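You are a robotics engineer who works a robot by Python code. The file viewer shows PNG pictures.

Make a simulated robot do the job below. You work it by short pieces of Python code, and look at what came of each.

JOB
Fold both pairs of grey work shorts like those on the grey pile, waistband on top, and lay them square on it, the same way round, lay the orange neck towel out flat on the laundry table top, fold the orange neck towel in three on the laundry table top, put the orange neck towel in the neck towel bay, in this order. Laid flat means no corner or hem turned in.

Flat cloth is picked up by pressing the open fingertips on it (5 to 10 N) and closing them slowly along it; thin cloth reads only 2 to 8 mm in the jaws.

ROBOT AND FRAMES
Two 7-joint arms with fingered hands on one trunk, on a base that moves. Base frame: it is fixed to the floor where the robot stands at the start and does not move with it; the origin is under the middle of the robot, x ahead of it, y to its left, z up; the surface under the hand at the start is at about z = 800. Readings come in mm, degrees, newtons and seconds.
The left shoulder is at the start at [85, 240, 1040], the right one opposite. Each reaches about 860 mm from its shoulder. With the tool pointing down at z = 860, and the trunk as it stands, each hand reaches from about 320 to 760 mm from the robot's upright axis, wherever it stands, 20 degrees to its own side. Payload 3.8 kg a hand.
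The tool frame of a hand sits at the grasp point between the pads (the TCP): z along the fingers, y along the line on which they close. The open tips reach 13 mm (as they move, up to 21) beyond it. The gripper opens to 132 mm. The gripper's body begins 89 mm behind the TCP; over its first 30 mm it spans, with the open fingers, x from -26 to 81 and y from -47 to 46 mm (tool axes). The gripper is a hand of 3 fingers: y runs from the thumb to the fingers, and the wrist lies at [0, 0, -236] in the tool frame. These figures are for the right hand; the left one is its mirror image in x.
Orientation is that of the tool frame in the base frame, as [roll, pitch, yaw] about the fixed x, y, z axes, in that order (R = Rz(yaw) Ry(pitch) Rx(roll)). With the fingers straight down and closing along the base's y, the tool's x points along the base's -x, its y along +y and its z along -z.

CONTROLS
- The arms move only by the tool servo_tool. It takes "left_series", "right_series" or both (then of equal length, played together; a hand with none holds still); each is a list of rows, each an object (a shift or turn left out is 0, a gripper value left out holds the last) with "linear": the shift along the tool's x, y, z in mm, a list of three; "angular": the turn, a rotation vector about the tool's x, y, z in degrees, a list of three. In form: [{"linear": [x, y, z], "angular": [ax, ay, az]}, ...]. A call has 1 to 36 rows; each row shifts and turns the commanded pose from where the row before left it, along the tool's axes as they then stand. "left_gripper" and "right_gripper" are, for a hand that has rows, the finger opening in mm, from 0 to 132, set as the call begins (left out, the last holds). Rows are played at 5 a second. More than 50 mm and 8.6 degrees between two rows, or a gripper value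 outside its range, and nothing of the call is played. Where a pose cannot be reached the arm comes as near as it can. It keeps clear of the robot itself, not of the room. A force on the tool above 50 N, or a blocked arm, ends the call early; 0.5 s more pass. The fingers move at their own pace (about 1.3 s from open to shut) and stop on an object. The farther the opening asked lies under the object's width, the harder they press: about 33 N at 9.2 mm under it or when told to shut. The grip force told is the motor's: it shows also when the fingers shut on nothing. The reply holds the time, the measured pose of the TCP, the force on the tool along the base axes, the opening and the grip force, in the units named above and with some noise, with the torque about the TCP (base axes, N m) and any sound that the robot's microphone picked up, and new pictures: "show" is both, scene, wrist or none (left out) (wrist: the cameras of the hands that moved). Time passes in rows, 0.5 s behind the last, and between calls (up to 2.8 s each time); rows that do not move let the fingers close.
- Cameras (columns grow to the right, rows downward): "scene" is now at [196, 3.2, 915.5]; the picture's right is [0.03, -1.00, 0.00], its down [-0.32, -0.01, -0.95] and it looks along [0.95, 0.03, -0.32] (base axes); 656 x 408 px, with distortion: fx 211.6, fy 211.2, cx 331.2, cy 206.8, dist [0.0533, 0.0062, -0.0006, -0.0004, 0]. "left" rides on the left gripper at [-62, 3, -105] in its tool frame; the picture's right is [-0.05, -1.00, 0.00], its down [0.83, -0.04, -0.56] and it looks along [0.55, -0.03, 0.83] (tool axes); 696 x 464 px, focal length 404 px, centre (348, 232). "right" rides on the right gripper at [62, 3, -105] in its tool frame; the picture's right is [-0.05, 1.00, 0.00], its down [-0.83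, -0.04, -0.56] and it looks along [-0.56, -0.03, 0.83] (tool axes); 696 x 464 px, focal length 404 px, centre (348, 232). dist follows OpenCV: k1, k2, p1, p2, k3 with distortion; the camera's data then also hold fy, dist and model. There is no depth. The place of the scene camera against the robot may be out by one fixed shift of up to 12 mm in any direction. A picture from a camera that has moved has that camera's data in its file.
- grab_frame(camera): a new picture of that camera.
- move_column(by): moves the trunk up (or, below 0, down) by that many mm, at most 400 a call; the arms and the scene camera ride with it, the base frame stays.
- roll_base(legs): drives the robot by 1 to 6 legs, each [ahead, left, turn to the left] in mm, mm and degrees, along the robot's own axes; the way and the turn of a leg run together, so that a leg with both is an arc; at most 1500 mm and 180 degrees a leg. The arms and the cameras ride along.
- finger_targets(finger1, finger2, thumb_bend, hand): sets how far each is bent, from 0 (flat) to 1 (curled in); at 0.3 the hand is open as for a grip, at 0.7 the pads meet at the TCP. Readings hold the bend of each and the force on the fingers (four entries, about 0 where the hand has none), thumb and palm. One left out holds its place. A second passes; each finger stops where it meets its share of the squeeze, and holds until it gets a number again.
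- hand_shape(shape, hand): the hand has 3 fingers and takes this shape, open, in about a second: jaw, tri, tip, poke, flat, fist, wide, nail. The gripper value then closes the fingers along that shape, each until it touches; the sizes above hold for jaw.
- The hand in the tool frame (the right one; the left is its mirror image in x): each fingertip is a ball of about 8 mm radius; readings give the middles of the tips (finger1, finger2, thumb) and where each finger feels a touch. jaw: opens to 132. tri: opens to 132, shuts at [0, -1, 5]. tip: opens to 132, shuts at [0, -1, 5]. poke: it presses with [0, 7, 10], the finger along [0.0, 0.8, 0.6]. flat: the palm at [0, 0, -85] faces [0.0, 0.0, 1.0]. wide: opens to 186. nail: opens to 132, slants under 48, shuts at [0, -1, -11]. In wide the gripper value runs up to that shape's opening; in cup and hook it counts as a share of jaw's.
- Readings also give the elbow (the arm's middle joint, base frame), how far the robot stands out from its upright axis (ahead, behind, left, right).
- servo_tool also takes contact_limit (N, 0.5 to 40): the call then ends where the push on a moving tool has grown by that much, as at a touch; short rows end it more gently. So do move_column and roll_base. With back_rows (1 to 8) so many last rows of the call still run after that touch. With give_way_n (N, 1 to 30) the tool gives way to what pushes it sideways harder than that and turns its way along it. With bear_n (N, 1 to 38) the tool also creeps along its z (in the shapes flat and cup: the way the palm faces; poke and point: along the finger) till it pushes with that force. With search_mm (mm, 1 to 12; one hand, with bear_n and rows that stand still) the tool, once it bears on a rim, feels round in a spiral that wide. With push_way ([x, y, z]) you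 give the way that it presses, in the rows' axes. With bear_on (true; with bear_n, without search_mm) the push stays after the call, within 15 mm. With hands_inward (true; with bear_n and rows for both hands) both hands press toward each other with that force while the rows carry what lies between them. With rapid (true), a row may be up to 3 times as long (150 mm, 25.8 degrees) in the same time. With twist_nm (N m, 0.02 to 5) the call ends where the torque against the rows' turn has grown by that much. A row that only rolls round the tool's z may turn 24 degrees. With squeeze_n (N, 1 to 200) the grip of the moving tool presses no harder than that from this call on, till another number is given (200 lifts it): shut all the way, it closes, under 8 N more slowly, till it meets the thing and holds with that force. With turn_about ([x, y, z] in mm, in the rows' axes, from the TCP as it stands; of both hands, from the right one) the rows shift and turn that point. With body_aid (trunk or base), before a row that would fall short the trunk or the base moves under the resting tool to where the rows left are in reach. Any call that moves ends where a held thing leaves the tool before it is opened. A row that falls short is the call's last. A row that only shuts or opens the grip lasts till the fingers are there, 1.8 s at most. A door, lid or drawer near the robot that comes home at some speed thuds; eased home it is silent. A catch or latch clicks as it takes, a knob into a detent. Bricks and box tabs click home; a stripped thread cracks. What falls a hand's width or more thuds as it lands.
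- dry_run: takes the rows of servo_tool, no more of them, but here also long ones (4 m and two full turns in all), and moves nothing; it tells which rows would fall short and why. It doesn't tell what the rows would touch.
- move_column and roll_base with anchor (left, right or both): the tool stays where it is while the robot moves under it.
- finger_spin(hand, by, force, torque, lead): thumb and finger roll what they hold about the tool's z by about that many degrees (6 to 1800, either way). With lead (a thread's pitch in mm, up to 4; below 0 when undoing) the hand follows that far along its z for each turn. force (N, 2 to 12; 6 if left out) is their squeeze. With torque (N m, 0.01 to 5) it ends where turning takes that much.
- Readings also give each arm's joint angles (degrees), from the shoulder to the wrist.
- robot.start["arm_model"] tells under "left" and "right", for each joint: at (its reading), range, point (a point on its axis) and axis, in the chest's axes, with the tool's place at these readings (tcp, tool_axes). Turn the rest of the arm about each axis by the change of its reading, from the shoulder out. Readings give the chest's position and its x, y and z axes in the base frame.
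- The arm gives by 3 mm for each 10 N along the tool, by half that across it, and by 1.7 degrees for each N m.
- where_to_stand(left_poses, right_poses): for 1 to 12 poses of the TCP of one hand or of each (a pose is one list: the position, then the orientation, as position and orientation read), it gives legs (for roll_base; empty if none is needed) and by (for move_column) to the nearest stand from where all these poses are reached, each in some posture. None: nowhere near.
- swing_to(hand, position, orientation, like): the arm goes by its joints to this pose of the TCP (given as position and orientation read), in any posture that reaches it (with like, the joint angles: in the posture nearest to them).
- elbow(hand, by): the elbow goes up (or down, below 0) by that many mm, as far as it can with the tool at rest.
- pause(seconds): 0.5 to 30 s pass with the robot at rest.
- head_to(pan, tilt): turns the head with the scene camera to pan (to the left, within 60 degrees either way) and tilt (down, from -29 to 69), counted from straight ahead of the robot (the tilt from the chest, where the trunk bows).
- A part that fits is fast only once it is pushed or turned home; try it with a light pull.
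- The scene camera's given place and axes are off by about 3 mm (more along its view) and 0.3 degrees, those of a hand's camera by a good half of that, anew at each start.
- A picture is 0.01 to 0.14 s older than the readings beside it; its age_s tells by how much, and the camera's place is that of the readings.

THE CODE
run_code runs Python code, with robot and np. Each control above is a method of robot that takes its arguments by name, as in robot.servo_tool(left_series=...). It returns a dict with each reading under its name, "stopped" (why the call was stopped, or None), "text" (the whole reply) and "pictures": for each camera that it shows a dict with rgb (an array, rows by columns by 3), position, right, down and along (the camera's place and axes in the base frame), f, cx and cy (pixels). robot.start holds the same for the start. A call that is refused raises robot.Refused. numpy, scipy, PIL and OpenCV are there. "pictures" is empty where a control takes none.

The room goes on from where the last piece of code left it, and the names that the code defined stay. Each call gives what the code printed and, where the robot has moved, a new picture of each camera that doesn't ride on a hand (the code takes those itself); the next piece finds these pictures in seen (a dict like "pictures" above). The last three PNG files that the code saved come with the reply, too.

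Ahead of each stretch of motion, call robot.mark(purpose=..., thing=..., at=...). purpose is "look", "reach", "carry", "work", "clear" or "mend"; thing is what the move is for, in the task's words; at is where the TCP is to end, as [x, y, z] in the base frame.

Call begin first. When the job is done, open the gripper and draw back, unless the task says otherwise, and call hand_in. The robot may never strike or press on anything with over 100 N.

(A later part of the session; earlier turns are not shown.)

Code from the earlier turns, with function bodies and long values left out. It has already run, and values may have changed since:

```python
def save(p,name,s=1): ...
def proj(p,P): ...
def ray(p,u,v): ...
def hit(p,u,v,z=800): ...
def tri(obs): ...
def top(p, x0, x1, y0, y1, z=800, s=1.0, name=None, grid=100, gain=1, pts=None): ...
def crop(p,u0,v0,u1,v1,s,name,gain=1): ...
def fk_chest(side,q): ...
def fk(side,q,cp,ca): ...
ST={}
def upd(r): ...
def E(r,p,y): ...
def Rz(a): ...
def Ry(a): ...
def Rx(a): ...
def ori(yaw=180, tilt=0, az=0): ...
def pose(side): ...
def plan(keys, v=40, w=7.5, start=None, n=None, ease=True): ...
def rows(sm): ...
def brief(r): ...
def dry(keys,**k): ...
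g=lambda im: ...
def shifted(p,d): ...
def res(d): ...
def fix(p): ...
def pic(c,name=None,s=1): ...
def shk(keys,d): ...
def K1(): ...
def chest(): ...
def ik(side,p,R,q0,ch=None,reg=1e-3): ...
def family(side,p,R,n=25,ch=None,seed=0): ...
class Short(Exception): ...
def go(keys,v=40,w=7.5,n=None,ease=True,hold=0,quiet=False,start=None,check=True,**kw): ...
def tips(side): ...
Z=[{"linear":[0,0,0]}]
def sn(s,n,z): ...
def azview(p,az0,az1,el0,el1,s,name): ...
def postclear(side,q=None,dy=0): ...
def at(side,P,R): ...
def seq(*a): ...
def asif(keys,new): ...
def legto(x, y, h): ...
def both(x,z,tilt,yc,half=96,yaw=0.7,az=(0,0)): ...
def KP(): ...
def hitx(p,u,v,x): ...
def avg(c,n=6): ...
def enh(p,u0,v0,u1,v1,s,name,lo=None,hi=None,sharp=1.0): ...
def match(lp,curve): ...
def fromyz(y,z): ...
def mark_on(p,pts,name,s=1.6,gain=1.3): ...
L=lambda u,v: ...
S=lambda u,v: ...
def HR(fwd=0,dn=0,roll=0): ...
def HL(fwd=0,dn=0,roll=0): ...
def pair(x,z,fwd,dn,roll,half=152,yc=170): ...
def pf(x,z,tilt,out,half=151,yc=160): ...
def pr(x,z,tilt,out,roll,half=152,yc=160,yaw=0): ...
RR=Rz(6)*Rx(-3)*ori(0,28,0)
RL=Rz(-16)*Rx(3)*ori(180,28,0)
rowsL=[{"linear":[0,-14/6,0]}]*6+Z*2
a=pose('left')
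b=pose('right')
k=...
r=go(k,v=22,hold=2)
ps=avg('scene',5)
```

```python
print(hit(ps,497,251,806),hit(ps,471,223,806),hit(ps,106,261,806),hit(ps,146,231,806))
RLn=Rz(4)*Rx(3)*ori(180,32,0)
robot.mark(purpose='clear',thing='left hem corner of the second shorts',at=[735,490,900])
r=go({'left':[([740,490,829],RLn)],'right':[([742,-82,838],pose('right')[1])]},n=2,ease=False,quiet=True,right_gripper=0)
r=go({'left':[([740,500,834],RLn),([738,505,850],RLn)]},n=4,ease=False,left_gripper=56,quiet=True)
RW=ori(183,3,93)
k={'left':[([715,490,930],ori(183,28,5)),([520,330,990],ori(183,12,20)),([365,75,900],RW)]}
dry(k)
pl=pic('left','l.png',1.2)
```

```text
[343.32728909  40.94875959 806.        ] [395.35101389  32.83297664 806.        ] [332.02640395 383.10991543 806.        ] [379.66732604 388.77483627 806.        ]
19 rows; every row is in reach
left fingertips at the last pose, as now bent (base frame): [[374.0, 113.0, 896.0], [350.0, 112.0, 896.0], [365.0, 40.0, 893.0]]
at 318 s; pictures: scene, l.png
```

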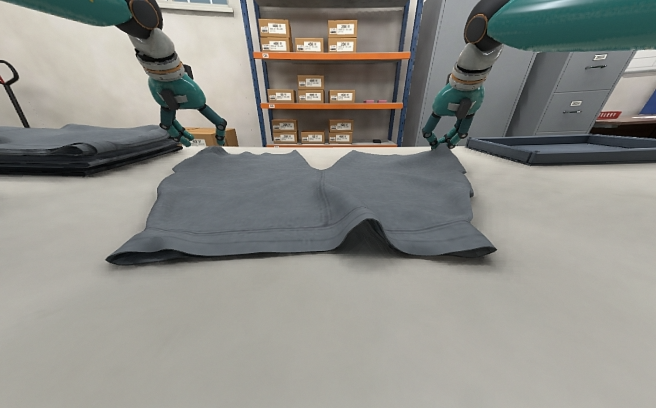

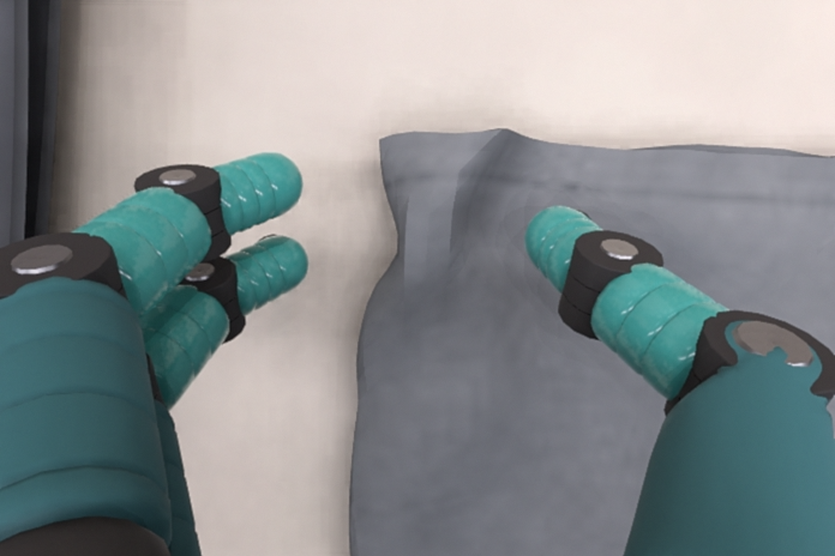

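```python
robot.mark(purpose='reach',thing='right waist corner of the second shorts',at=[362,62,825])
plc=pl
r=go({'left':[([715,490,930],ori(183,28,5)),([560,380,1020],ori(183,20,5))]},quiet=True)
pm=pic('left'); top(pm,250,850,100,620,808,1.6,'tm.png',grid=50)
r=go({'left':[([420,170,960],ori(183,8,45)),([365,64,860],RW)]},hold=1)
pl=pic('left','l.png',1.2);print(tips('left'))
top(pl,250,480,-50,220,808,3,'t.png',grid=50);
print(hit(plc,381/1.2,137/1.2,810))
```

```text
t 323.4 stopped None base [-26.8, 196.2, -0.2] chest [18.0, 191.8, 1081.0]
  left [367.6, 65.0, 863.2] [177.2, 0.0, -177.0] F [0.0, 0.3, 0.6] w 56.1 g 0.1 q [120.4, 17.9, -76.5, 90.1, -86.2, 91.1, 11.1] elb [379.3, 351.7, 1108.2]
  right [742.2, -82.6, 837.7] [176.3, -32.0, -3.8] F [0.1, 0.3, -0.3] w 0.0 g 15.3 q [87.0, 45.3, -37.8, 63.4, 43.4, -76.0, 123.0] elb [344.9, -173.9, 992.4]
   ["left joints allow a turn about the tool's z of: [180.0, -160.0]"]
[[377.8 101.8 859.3]
 [354.2 100.7 859.9]
 [369.2  28.4 857.5]]
[774.60656837 520.04081531 810.        ]
at 323 s; pictures: scene, tm.png, l.png, t.png
```

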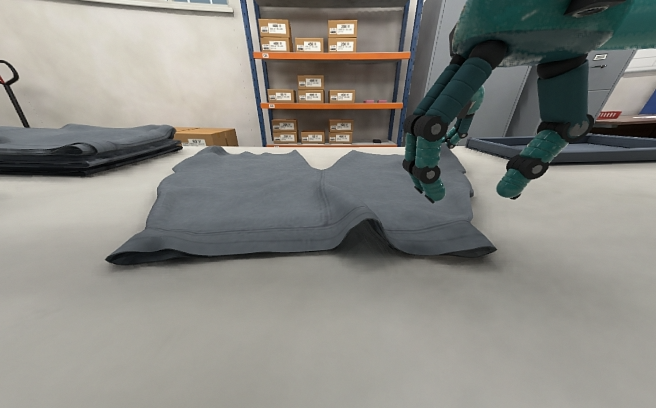

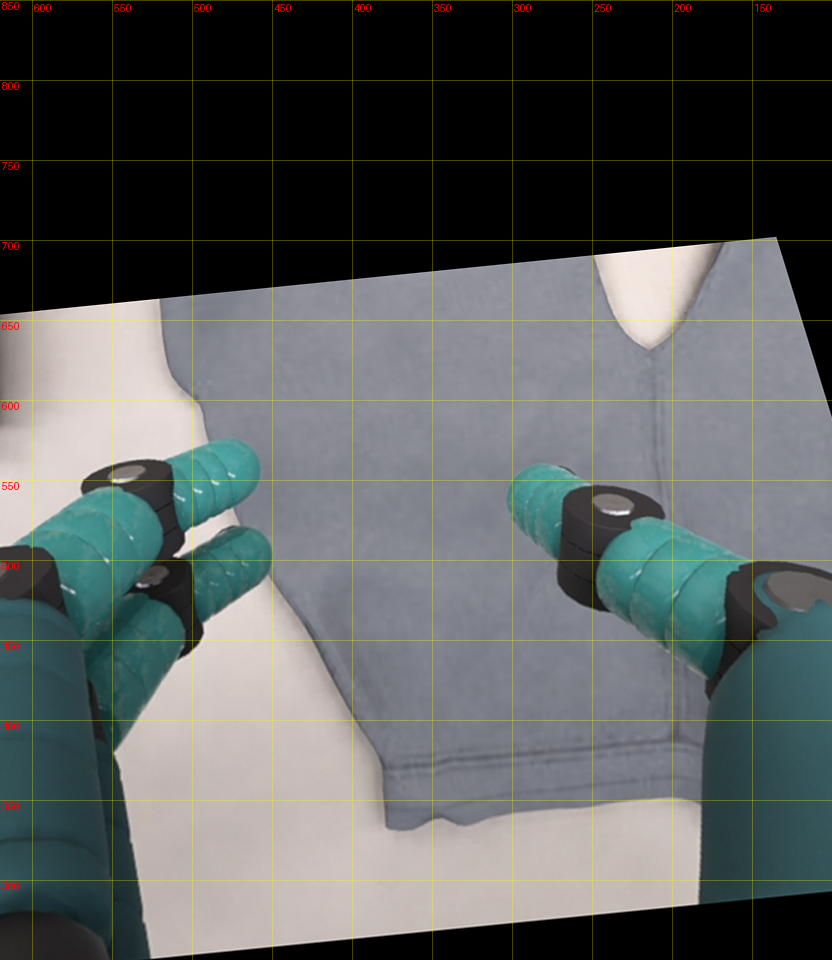

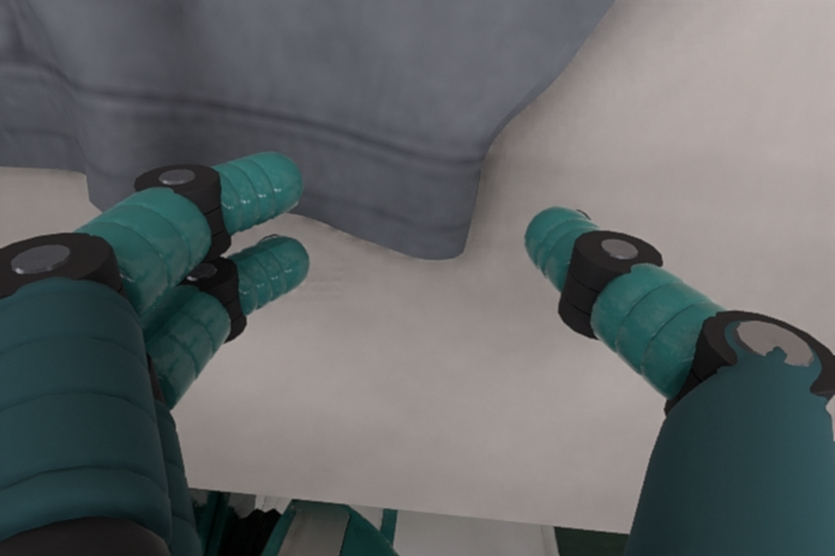

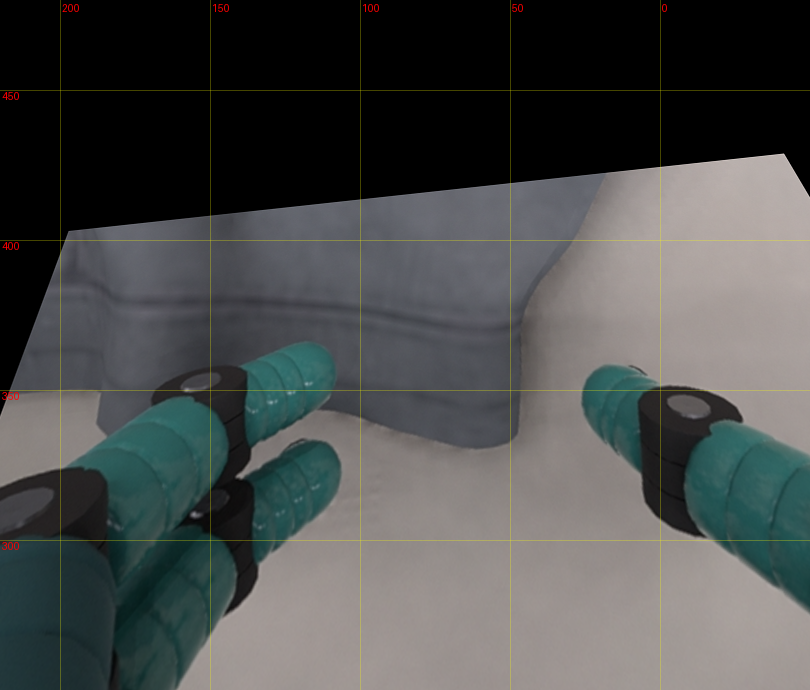

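```python
r=go({'left':[([357,68,818],RW)]},v=18,hold=1)
print(tips('left'))
rowsL=[{"linear":[0,14/6,0]}]*6+Z*2
r=upd(robot.servo_tool(left_series=rowsL,left_gripper=0,bear_n=4,squeeze_n=200));brief(r)
print(tips('left'))
pl=pic('left','l.png',1.2)
```

```text
t 324.6 stopped None base [-26.8, 196.2, -0.2] chest [18.0, 191.9, 1081.0]
  left [356.9, 69.5, 818.4] [177.2, 0.1, -177.0] F [-0.3, 0.2, 0.1] w 56.1 g 0.0 q [116.6, 17.2, -79.8, 92.5, -90.3, 87.6, 13.2] elb [379.8, 353.7, 1082.5]
  right [742.2, -82.7, 837.7] [176.3, -32.0, -3.8] F [-0.1, -0.2, -0.1] w 0.0 g 15.1 q [87.0, 45.3, -37.8, 63.4, 43.4, -76.0, 123.0] elb [344.9, -173.9, 992.4]
   ["left joints allow a turn about the tool's z of: [180.0, -160.0]"]
[[367.1 106.3 814.5]
 [343.5 105.2 815. ]
 [358.5  32.9 812.7]]
t 326.7 stopped None base [-26.8, 196.2, -0.2] chest [17.7, 192.0, 1081.0]
  left [354.9, 82.4, 816.2] [177.1, 0.1, -177.0] F [-0.7, 1.7, 7.0] w 4.3 g 0.0 q [115.8, 19.5, -80.1, 95.5, -90.7, 87.4, 13.8] elb [385.7, 367.7, 1079.8]
  right [742.0, -82.6, 837.8] [176.3, -32.0, -3.8] F [0.1, 1.0, -0.3] w 0.0 g 15.2 q [86.9, 45.3, -37.8, 63.3, 43.4, -76.0, 123.0] elb [344.9, -173.9, 992.4]
   ["left joints allow a turn about the tool's z of: [180.0, -160.0]"]
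[[366.6  95.5 811.4]
 [342.1  92.9 811. ]
 [355.4  71.8 811.5]]
at 327 s; pictures: scene, l.png
```

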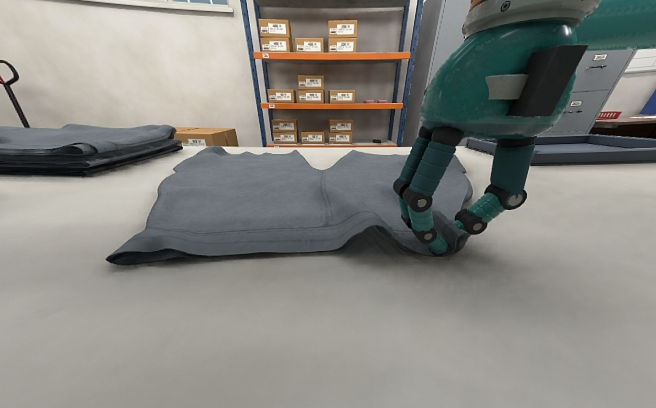

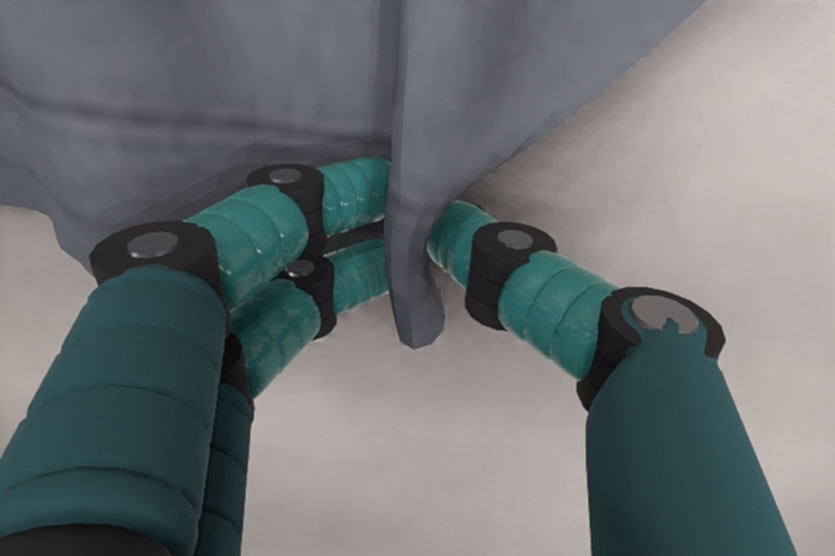

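```python
a=pose('left')
r=go({'left':[(a[0]+[0,0,5],a[1])]},n=2,hold=2,ease=False,left_gripper=0)
print(tips('left'))
KF={'left':[([356,105,875],ori(183,10,93)),([355,170,930],ori(183,10,93)),([355,225,935],ori(184,2,-85)),([355,295,888],ori(185,14,-85)),([355,350,835],ori(185,22,-85))],
    'right':[([740,30,955],ori(-2,34,4)),([738,150,1055],ori(3,40,10)),([738,255,1060],ori(7,44,15)),([740,385,950],ori(10,46,18)),([742,492,843],ori(12,48,20))]}
for st in [(0,345,0),(0,330,8)]:
    kk=asif({s:[pose(s)]+KF[s] for s in KF},st)
    dry(kk)
print(ST['trunk travel'] if 'trunk travel' in ST else [k_ for k_ in ST if 'trunk' in k_])
```

```text
t 327.9 stopped None base [-26.8, 196.2, -0.2] chest [18.0, 191.9, 1081.0]
  left [356.4, 83.9, 818.4] [177.2, 0.1, -177.0] F [1.2, 0.9, 0.6] w 0.0 g 32.8 q [116.1, 19.6, -79.8, 95.6, -90.4, 87.6, 13.9] elb [382.4, 366.9, 1086.1]
  right [742.2, -82.7, 837.8] [176.3, -32.0, -3.7] F [0.0, -0.1, -0.4] w 0.0 g 14.8 q [87.0, 45.3, -37.8, 63.4, 43.4, -76.0, 123.0] elb [344.9, -173.9, 992.4]
   ["left joints allow a turn about the tool's z of: [180.0, -160.0]"]
[[367.8  93.4 812.7]
 [344.   90.8 813.9]
 [356.7  74.6 813.7]]
25 rows; every row is in reach
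left fingertips at the last pose, as now bent (base frame): [[339.0, 204.0, 827.0], [315.0, 202.0, 829.0], [328.0, 187.0, 836.0]]
right fingertips at the last pose, as now bent (base frame): [[730.0, 338.0, 848.0], [715.0, 333.0, 829.0], [718.0, 348.0, 841.0]]
27 rows; every row is in reach
left fingertips at the last pose, as now bent (base frame): [[339.0, 168.0, 827.0], [315.0, 169.0, 828.0], [326.0, 153.0, 836.0]]
right fingertips at the last pose, as now bent (base frame): [[744.0, 246.0, 848.0], [729.0, 243.0, 829.0], [734.0, 258.0, 841.0]]
['trunk travel left (down, up)']
at 328 s; pictures: scene
```

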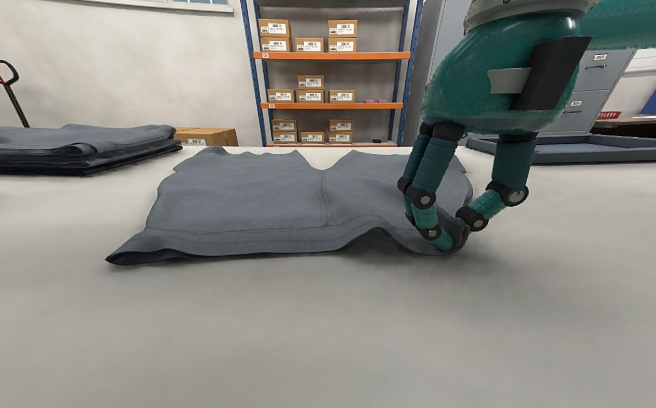

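```python
robot.mark(purpose='work',thing='grey work shorts (second pair), fold lengthwise',at=[742,492,843])
r=go({'left':[([356,92,850],ori(183,6,93))],'right':[([741,-50,875],pose('right')[1])]},v=25,quiet=True)
r=upd(robot.roll_base(legs=[[26,149,0]],anchor='both'));brief(r)
pr_=pic('right','r.png',1);pl=pic('left','l.png',1)
```

```text
t 332.6 stopped None base [3.2, 335.2, -0.3] chest [44.5, 338.6, 1080.7]
  left [355.3, 89.6, 849.7] [173.7, -0.1, -176.9] F [1.0, 0.1, 0.8] w 0.3 g 33.1 q [126.9, -9.0, -76.9, 56.1, -85.1, 93.2, 4.6] elb [336.5, 361.9, 1100.3]
  right [739.2, -52.2, 875.2] [176.4, -32.0, -3.8] F [0.2, -1.0, -0.2] w 0.0 g 14.5 q [80.9, 58.3, -29.9, 68.5, 51.3, -77.1, 113.2] elb [336.8, -94.9, 1005.9]
at 333 s; pictures: scene, r.png, l.png
```

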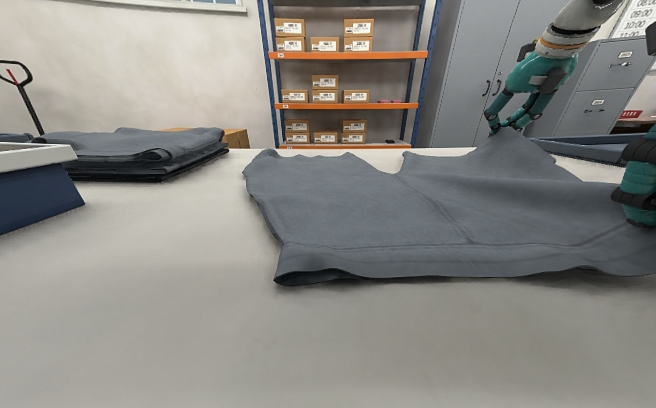

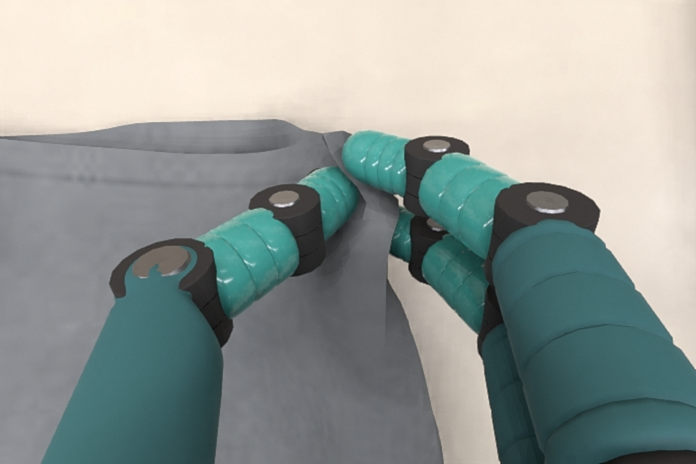

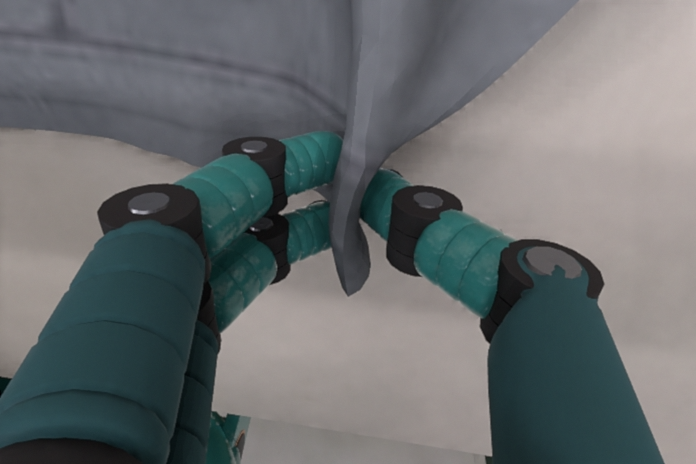

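```python
KF={'left':[([356,125,895],ori(183,10,93)),([355,175,935],ori(183,8,93)),([355,225,935],ori(184,2,-85)),([355,290,892],ori(185,14,-85)),([355,322,862],ori(185,20,-85))],
    'right':[([738,45,975],ori(-2,35,4)),([736,155,1060],ori(3,40,10)),([735,255,1060],ori(7,44,15)),([737,375,960],ori(10,46,18)),([740,445,892],ori(12,48,20))]}
r=go(KF,v=30,hold=1)
ps=avg('scene',4);save(ps,'s.png',2)
pr_=pic('right','r.png',1.2);pl=pic('left','l.png',1.2)
```

```text
t 337.8 stopped None base [3.1, 335.0, -0.3] chest [43.3, 338.3, 1080.8]
  left [353.6, 321.5, 863.1] [-160.4, -0.2, -175.2] F [0.3, -0.3, -0.1] w 0.5 g 33.0 q [103.8, 50.1, -68.2, 131.4, -97.2, 74.2, 19.7] elb [391.1, 694.0, 1071.5]
  right [740.3, 444.1, 890.4] [-171.4, -47.6, 8.1] F [-0.1, -0.2, -0.9] w 0.0 g 14.8 q [98.2, 15.4, -46.4, 61.6, 29.5, -65.6, 138.4] elb [398.2, 153.2, 993.2]
   ["left joints allow a turn about the tool's z of: [190.0, -150.0]", "right joints allow a turn about the tool's z of: [50.0, -340.0]"]
at 338 s; pictures: scene, s.png, r.png, l.png
```

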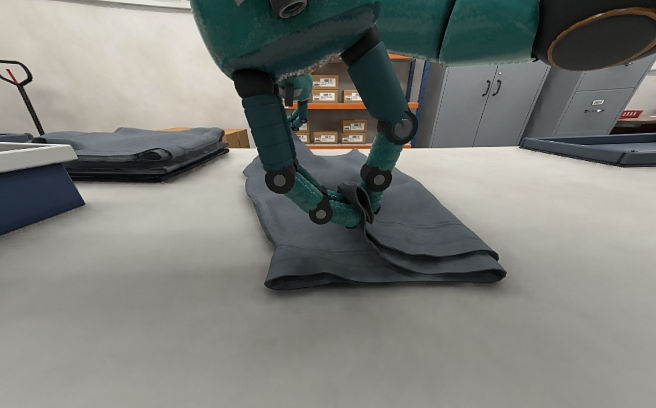

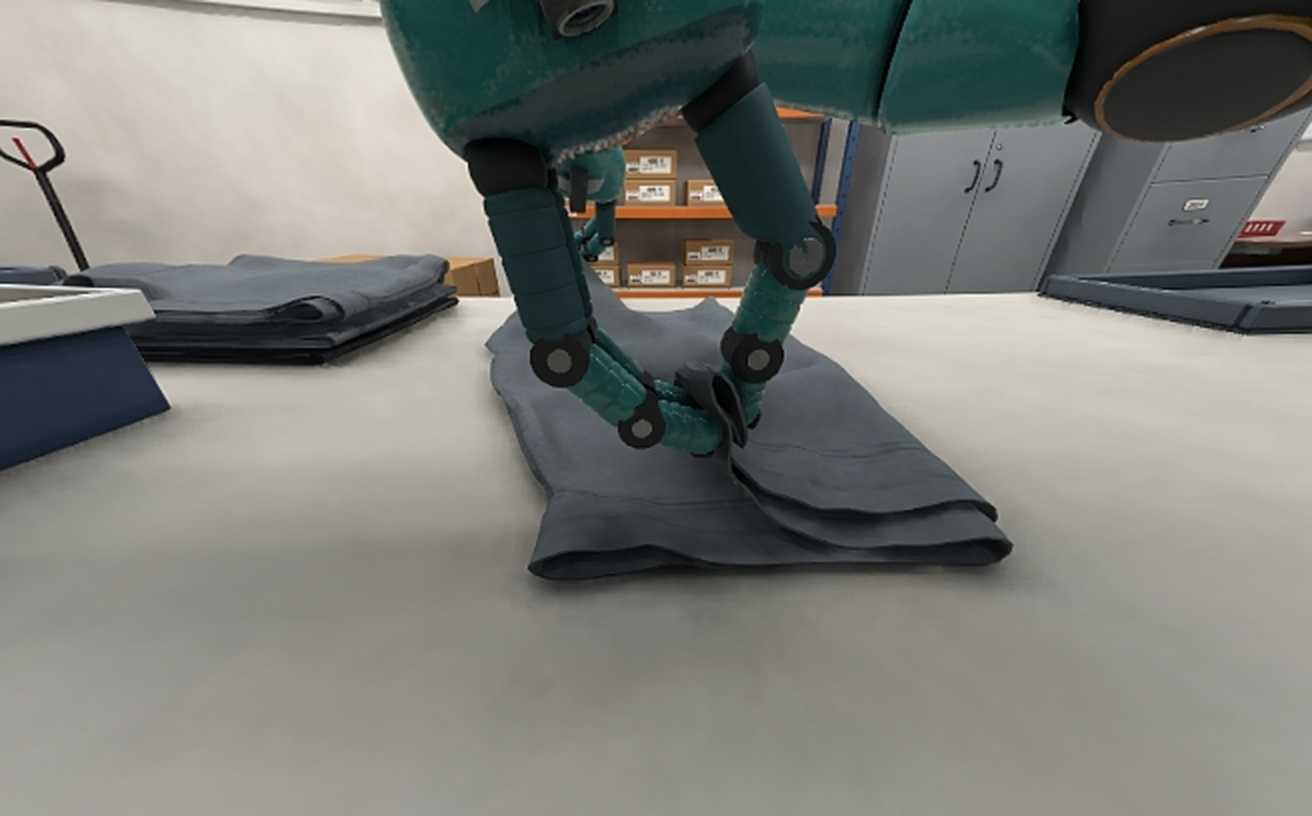

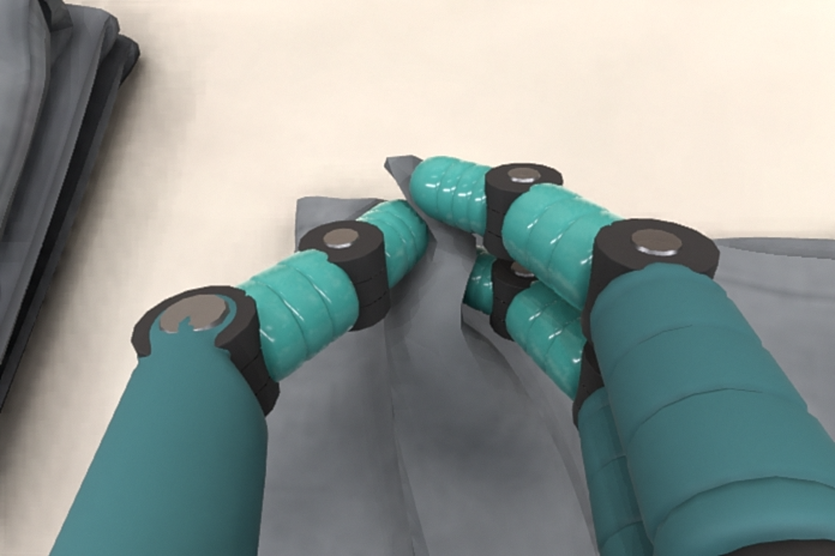

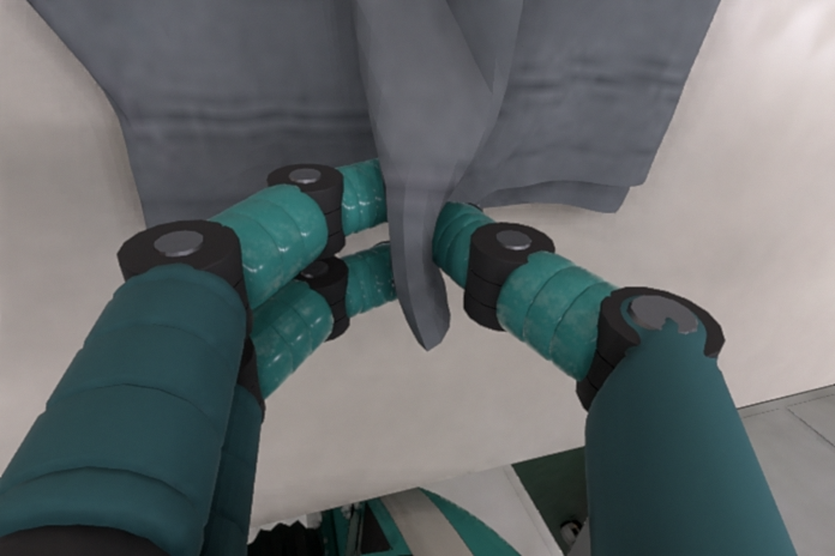

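```python
print('waist left',hit(ps,265,286,808),hit(pl,122/1.2,120/1.2,810),hit(pl,145/1.2,226/1.2,810))
print('waist fold',hit(ps,506,275,808),hit(pl,618/1.2,211/1.2,810),hit(pl,645/1.2,183/1.2,815),hit(pl,718/1.2,2/1.2,815))
print('hem',hit(pr_,296/1.2,198/1.2,810))
print('held band end',tri([(pl,428/1.2,350/1.2),(ps,345,185)]))
print(tips('left'),tips('right'))
a=hit(pr_,387/1.2,158/1.2,900);print(a)
```

```text
waist left [324.87940239 388.73973876 808.        ] [368.10052999 389.23423617 810.        ] [336.09560491 388.43663791 810.        ]
waist fold [337.5302403  203.81930252 808.        ] [335.75214038 204.80121468 810.        ] [350.83171579 201.3527873  815.        ] [417.08233763 201.29875331 815.        ]
hem [778.76069331 520.05682125 810.        ]
held band end (array([339.65274433, 327.21777473, 883.53792787]), [array([-12.7,  -1.2]), array([ 4.8, -2.2])])
[[364.9 328.5 854.4]
 [342.3 324.8 857.8]
 [354.3 311.2 862.3]] [[754.1 441.9 894.5]
 [738.8 436.9 877.3]
 [742.1 451.2 888.4]]
[761.44973594 453.37445948 900.        ]
at 338 s; pictures: none, as the robot has not moved
```

```python
r=go({'left':[([348,364,834],ori(185,22,-85))],'right':[([750,500,842],ori(12,48,20))]},v=18,hold=1)
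ps=avg('scene',3);save(ps,'s.png',2)
pr_=pic('right','r.png',1.2);pl=pic('left','l.png',1.2)
```

```text
t 339.9 stopped None base [3.1, 335.0, -0.3] chest [43.3, 338.5, 1080.8]
  left [349.3, 362.5, 835.7] [-157.9, -0.2, -175.1] F [0.4, 0.3, 0.2] w 0.6 g 32.7 q [95.9, 59.1, -68.6, 137.3, -102.0, 69.3, 15.4] elb [363.0, 750.5, 1053.7]
  right [750.1, 500.1, 841.8] [-171.4, -47.6, 8.1] F [-1.4, -1.4, 0.2] w 0.0 g 14.9 q [102.4, 2.2, -47.2, 37.6, 26.5, -53.0, 137.3] elb [375.8, 226.2, 999.3]
   ["left joints allow a turn about the tool's z of: [190.0, -160.0]", "right joints allow a turn about the tool's z of: [50.0, -330.0]"]
at 340 s; pictures: scene, s.png, r.png, l.png
```

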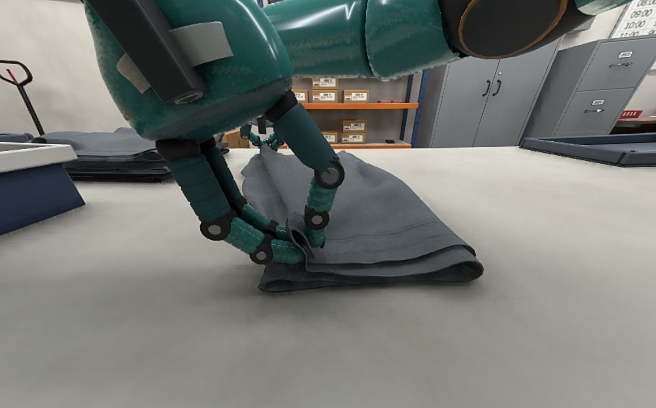

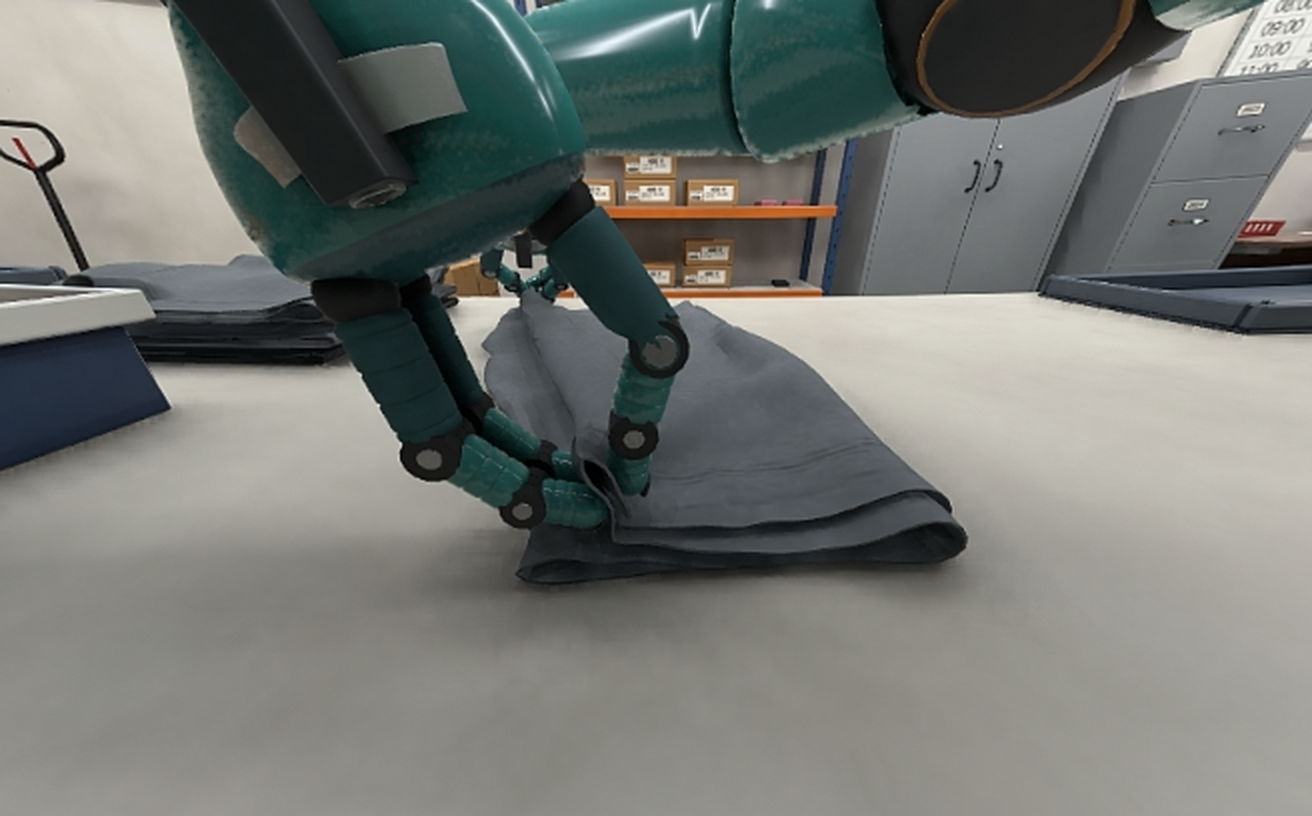

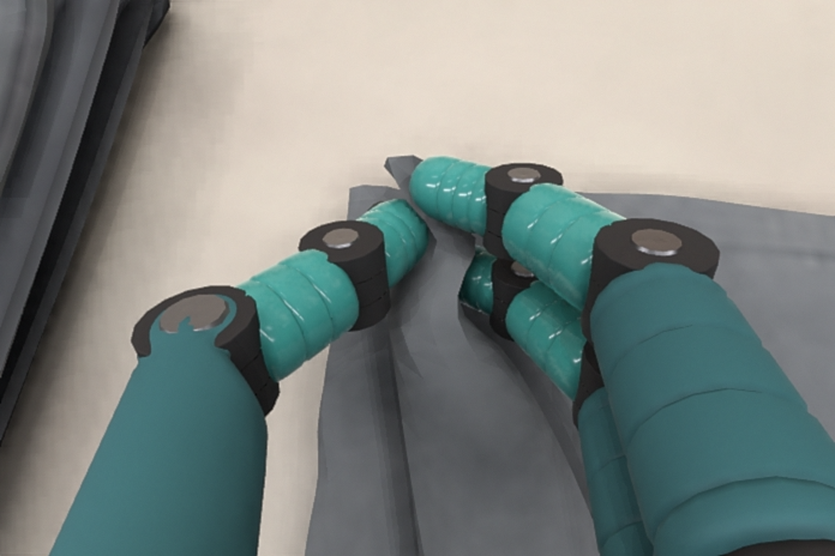

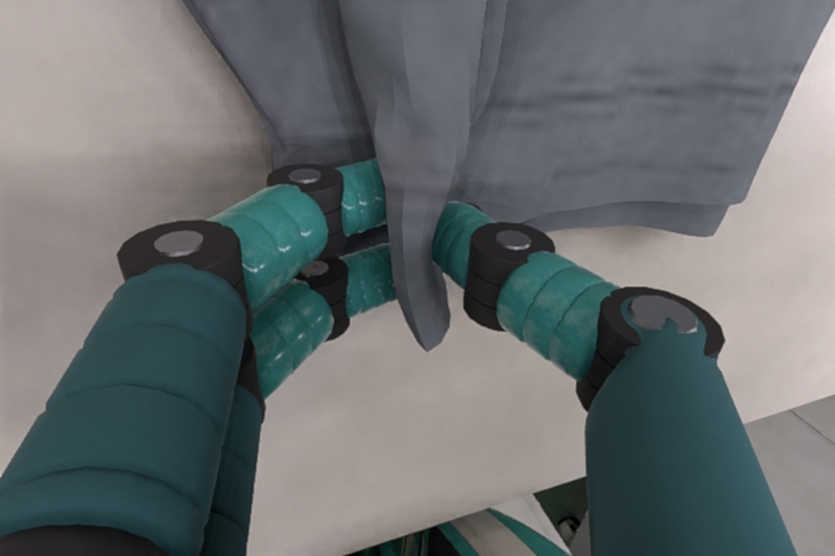

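```python
robot.mark(purpose='clear',thing='grey work shorts (second pair)',at=[600,360,980])
r=go({'left':[([348,378,843],ori(185,20,-85))],'right':[([750,506,848],ori(12,48,20))]},n=4,ease=False,left_gripper=70,right_gripper=70,quiet=True)
robot.mark(purpose='reach',thing='grey work shorts (second pair), cross fold',at=[600,360,980])
k={'left':[([355,395,900],ori(190,14,-85)),([440,470,975],ori(225,8,-40)),([590,480,990],ori(270,10,0))],
   'right':[([735,490,905],ori(16,46,20)),([670,340,975],ori(50,30,20)),([600,240,990],ori(90,10,0))]}
r=go(k,v=38)
ps=avg('scene',4)
pr_=pic('right');pl=pic('left')
top(pl,280,850,120,620,815,1.6,'tl.png',grid=50);top(pr_,280,850,120,620,815,1.6,'tr.png',grid=50);save(ps,'s.png',2)
```

```text
t 344.5 stopped None base [3.1, 335.0, -0.3] chest [43.2, 338.4, 1081.3]
  left [590.4, 480.2, 989.9] [-170.0, 0.0, -90.2] F [0.2, -1.4, 0.2] w 70.3 g 0.1 q [120.2, 58.7, -70.6, 88.7, -86.2, 94.5, 57.6] elb [373.1, 715.8, 1168.8]
  right [599.5, 239.9, 988.0] [170.1, -0.2, 90.3] F [0.1, 0.1, -0.2] w 69.6 g 0.1 q [113.6, 47.6, -56.9, 82.3, 83.8, -103.3, 58.3] elb [395.5, 5.4, 1123.0]
   ["left joints allow a turn about the tool's z of: [230.0, -110.0]", "right joints allow a turn about the tool's z of: [110.0, -230.0]"]
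at 344 s; pictures: scene, tl.png, tr.png, s.png
```

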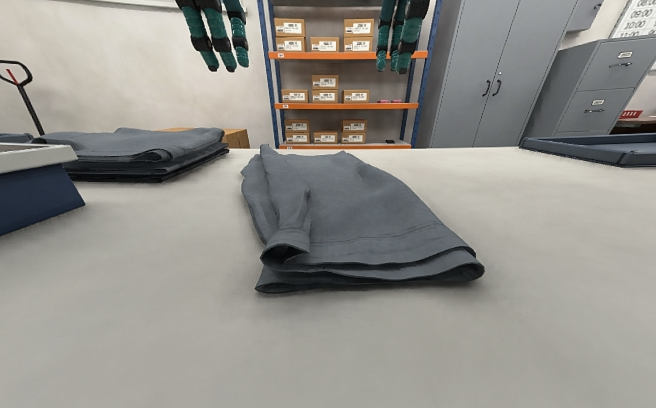

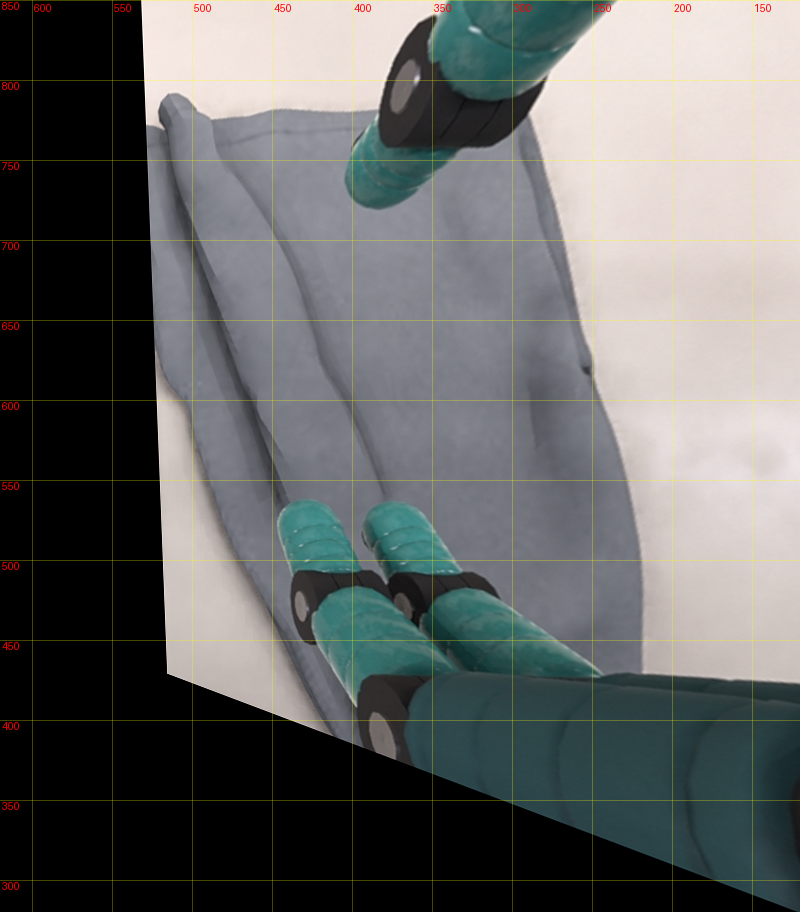

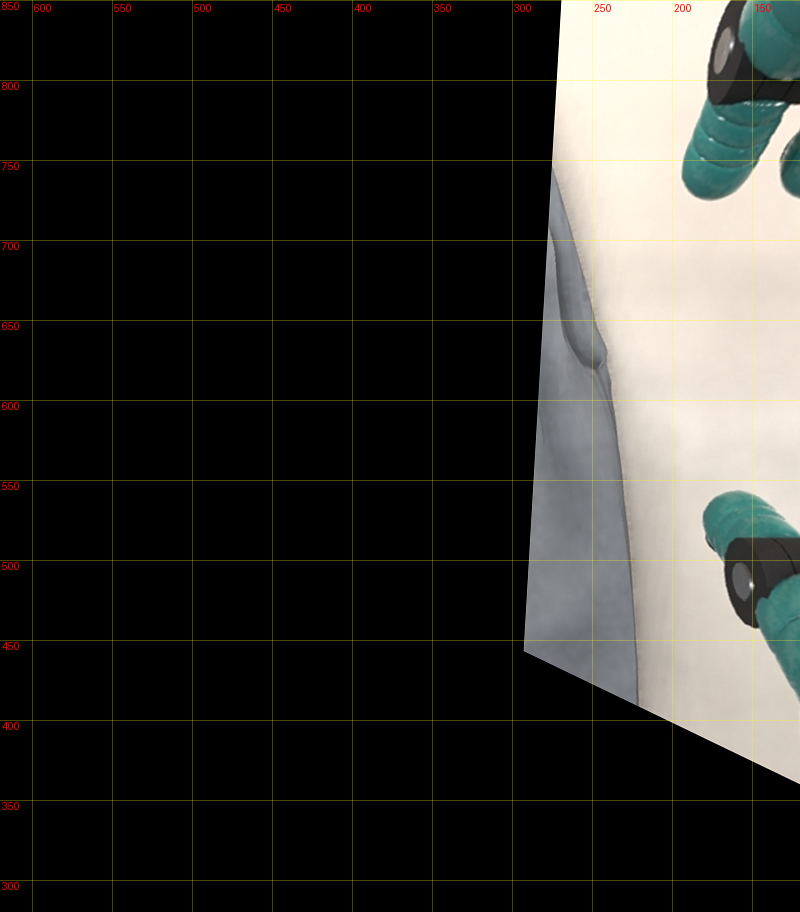

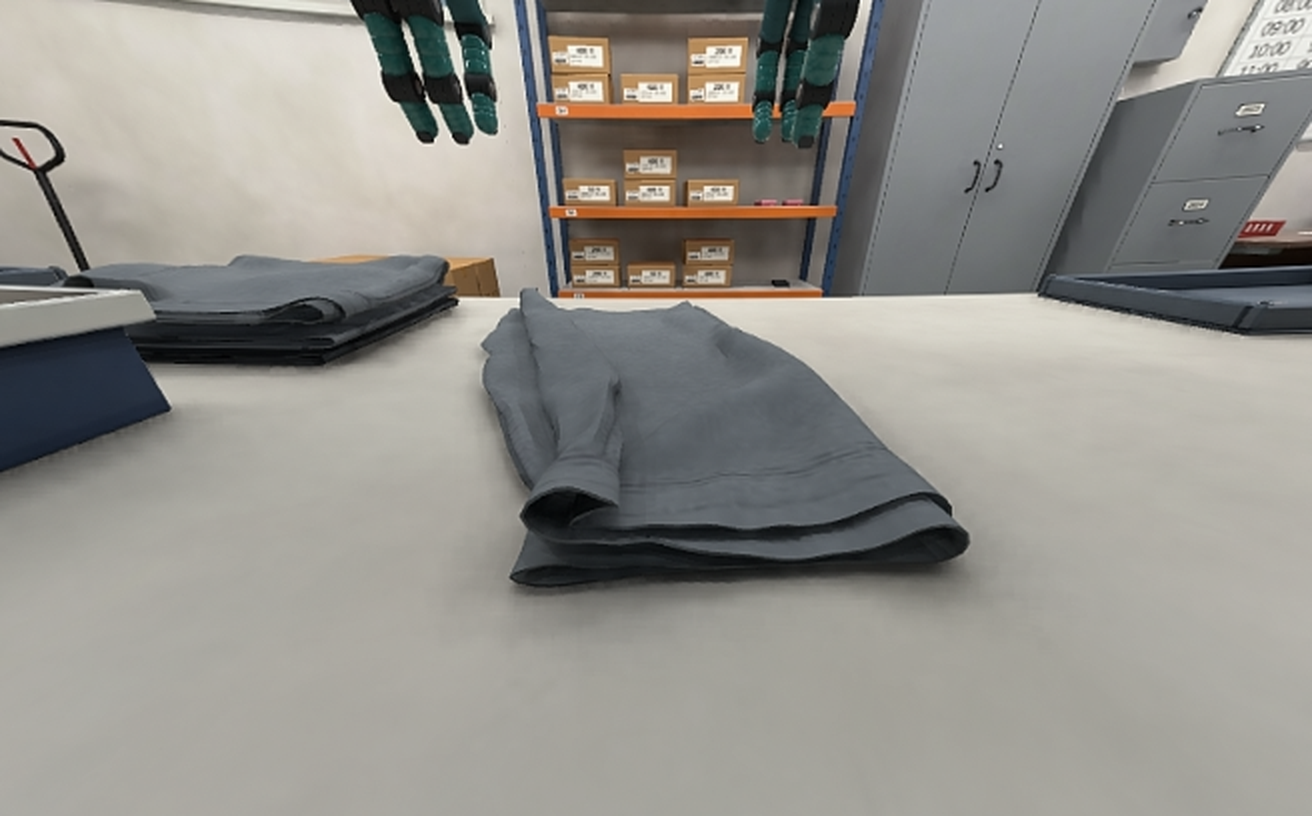

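```python
pl=avg('left',5);ps=avg('scene',8)
enh(pl,130,0,600,464,2.2,'l.png',lo=70,hi=190,sharp=1.5)
enh(ps,230,135,370,300,7,'e.png',lo=30,hi=130,sharp=1.5)
print(pl['position'],ps['position'])
```

```text
[ 568.3  541.8 1091.1] [205.94508801 340.34727279 929.38433166]
at 344 s; pictures: l.png, e.png
```

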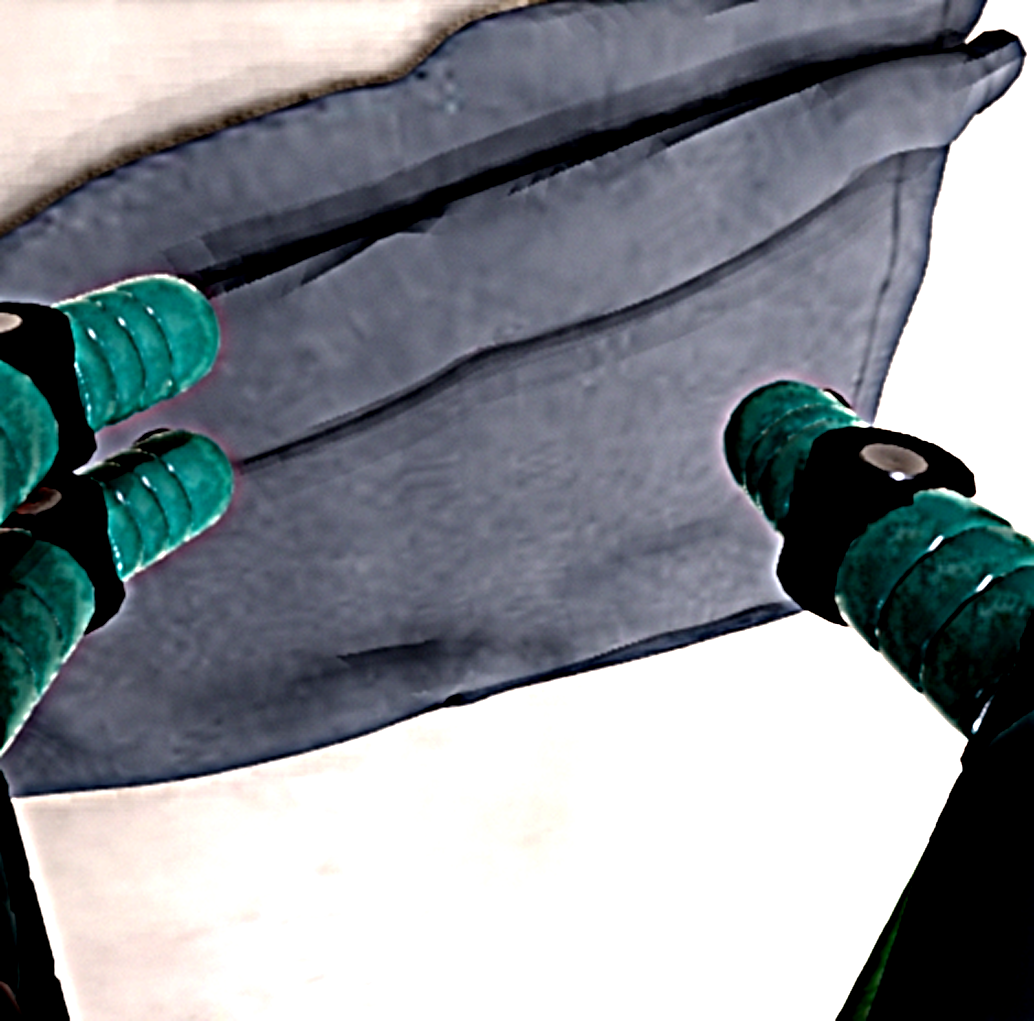

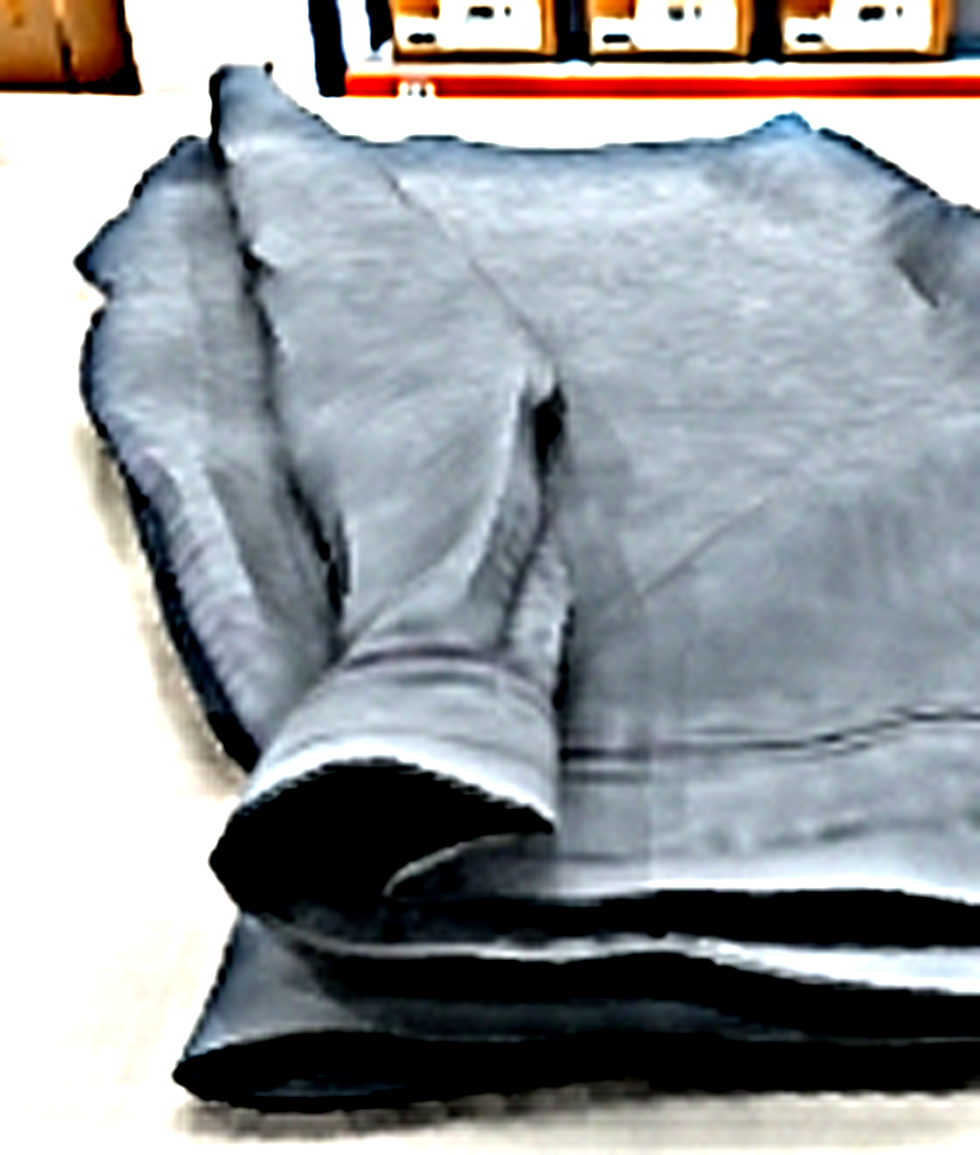

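```python
sc=np.array([(555,380),(520,320),(470,260),(420,205),(370,150),(330,125)])/7+[230,135]
from scipy.spatial import cKDTree
dense=np.concatenate([np.linspace(sc[i],sc[i+1],30) for i in range(len(sc)-1)])
for u,v in [(240,470),(380,410),(480,352),(690,280),(880,160)]:
    best=[]
    for z in np.arange(804,850,1.):
        P=hit(pl,130+u/2.2,v/2.2,z);q=proj(ps,P);best.append((np.min(np.linalg.norm(dense-q,axis=1)),P))
    b=min(best,key=lambda t:t[0]);print(round(b[0],2),b[1].round(),[ (int(t[1][2]),round(t[0],1)) for t in best[::6]])
for x in (420,450,480,500): print(x,hitx(ps,230+555/7,135+385/7,x).round())
for x in (330,340): print('band',hitx(ps,230+555/7,135+830/7,x).round(),hitx(ps,230+210/7,135+860/7,x).round(),hitx(ps,230+370/7,135+760/7,x).round(),hitx(ps,230+750/7,135+890/7,x).round())
print(hit(ps,255,289,806),hit(ps,484,270,812))
```

```text
1.82 [541. 381. 822.] [(804, np.float64(3.6)), (810, np.float64(2.2)), (816, np.float64(2.0)), (822, np.float64(1.8)), (828, np.float64(2.3)), (834, np.float64(2.9)), (840, np.float64(3.5)), (846, np.float64(4.2))]
0.06 [589. 401. 820.] [(804, np.float64(1.2)), (810, np.float64(0.8)), (816, np.float64(0.3)), (822, np.float64(0.2)), (828, np.float64(0.9)), (834, np.float64(1.5)), (840, np.float64(2.2)), (846, np.float64(2.9))]
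0.04 [617. 432. 844.] [(804, np.float64(4.3)), (810, np.float64(3.7)), (816, np.float64(3.1)), (822, np.float64(2.5)), (828, np.float64(1.8)), (834, np.float64(1.2)), (840, np.float64(0.6)), (846, np.float64(0.5))]
0.09 [687. 449. 831.] [(804, np.float64(2.7)), (810, np.float64(2.2)), (816, np.float64(1.6)), (822, np.float64(1.1)), (828, np.float64(0.6)), (834, np.float64(0.7)), (840, np.float64(2.1)), (846, np.float64(3.6))]
4.32 [749. 484. 820.] [(804, np.float64(6.7)), (810, np.float64(5.7)), (816, np.float64(4.6)), (822, np.float64(4.4)), (828, np.float64(5.5)), (834, np.float64(7.3)), (840, np.float64(9.5)), (846, np.float64(11.9))]
420 [420. 363. 849.]
450 [450. 366. 838.]
480 [480. 369. 827.]
500 [500. 371. 819.]
band [330. 356. 834.] [330. 391. 831.] [330. 374. 843.] [330. 335. 826.]
band [340. 357. 826.] [340. 395. 823.] [340. 376. 836.] [340. 335. 818.]
[324.98813016 396.56275154 806.        ] [339.11435048 220.15492101 812.        ]
at 344 s; pictures: none, as the robot has not moved
```

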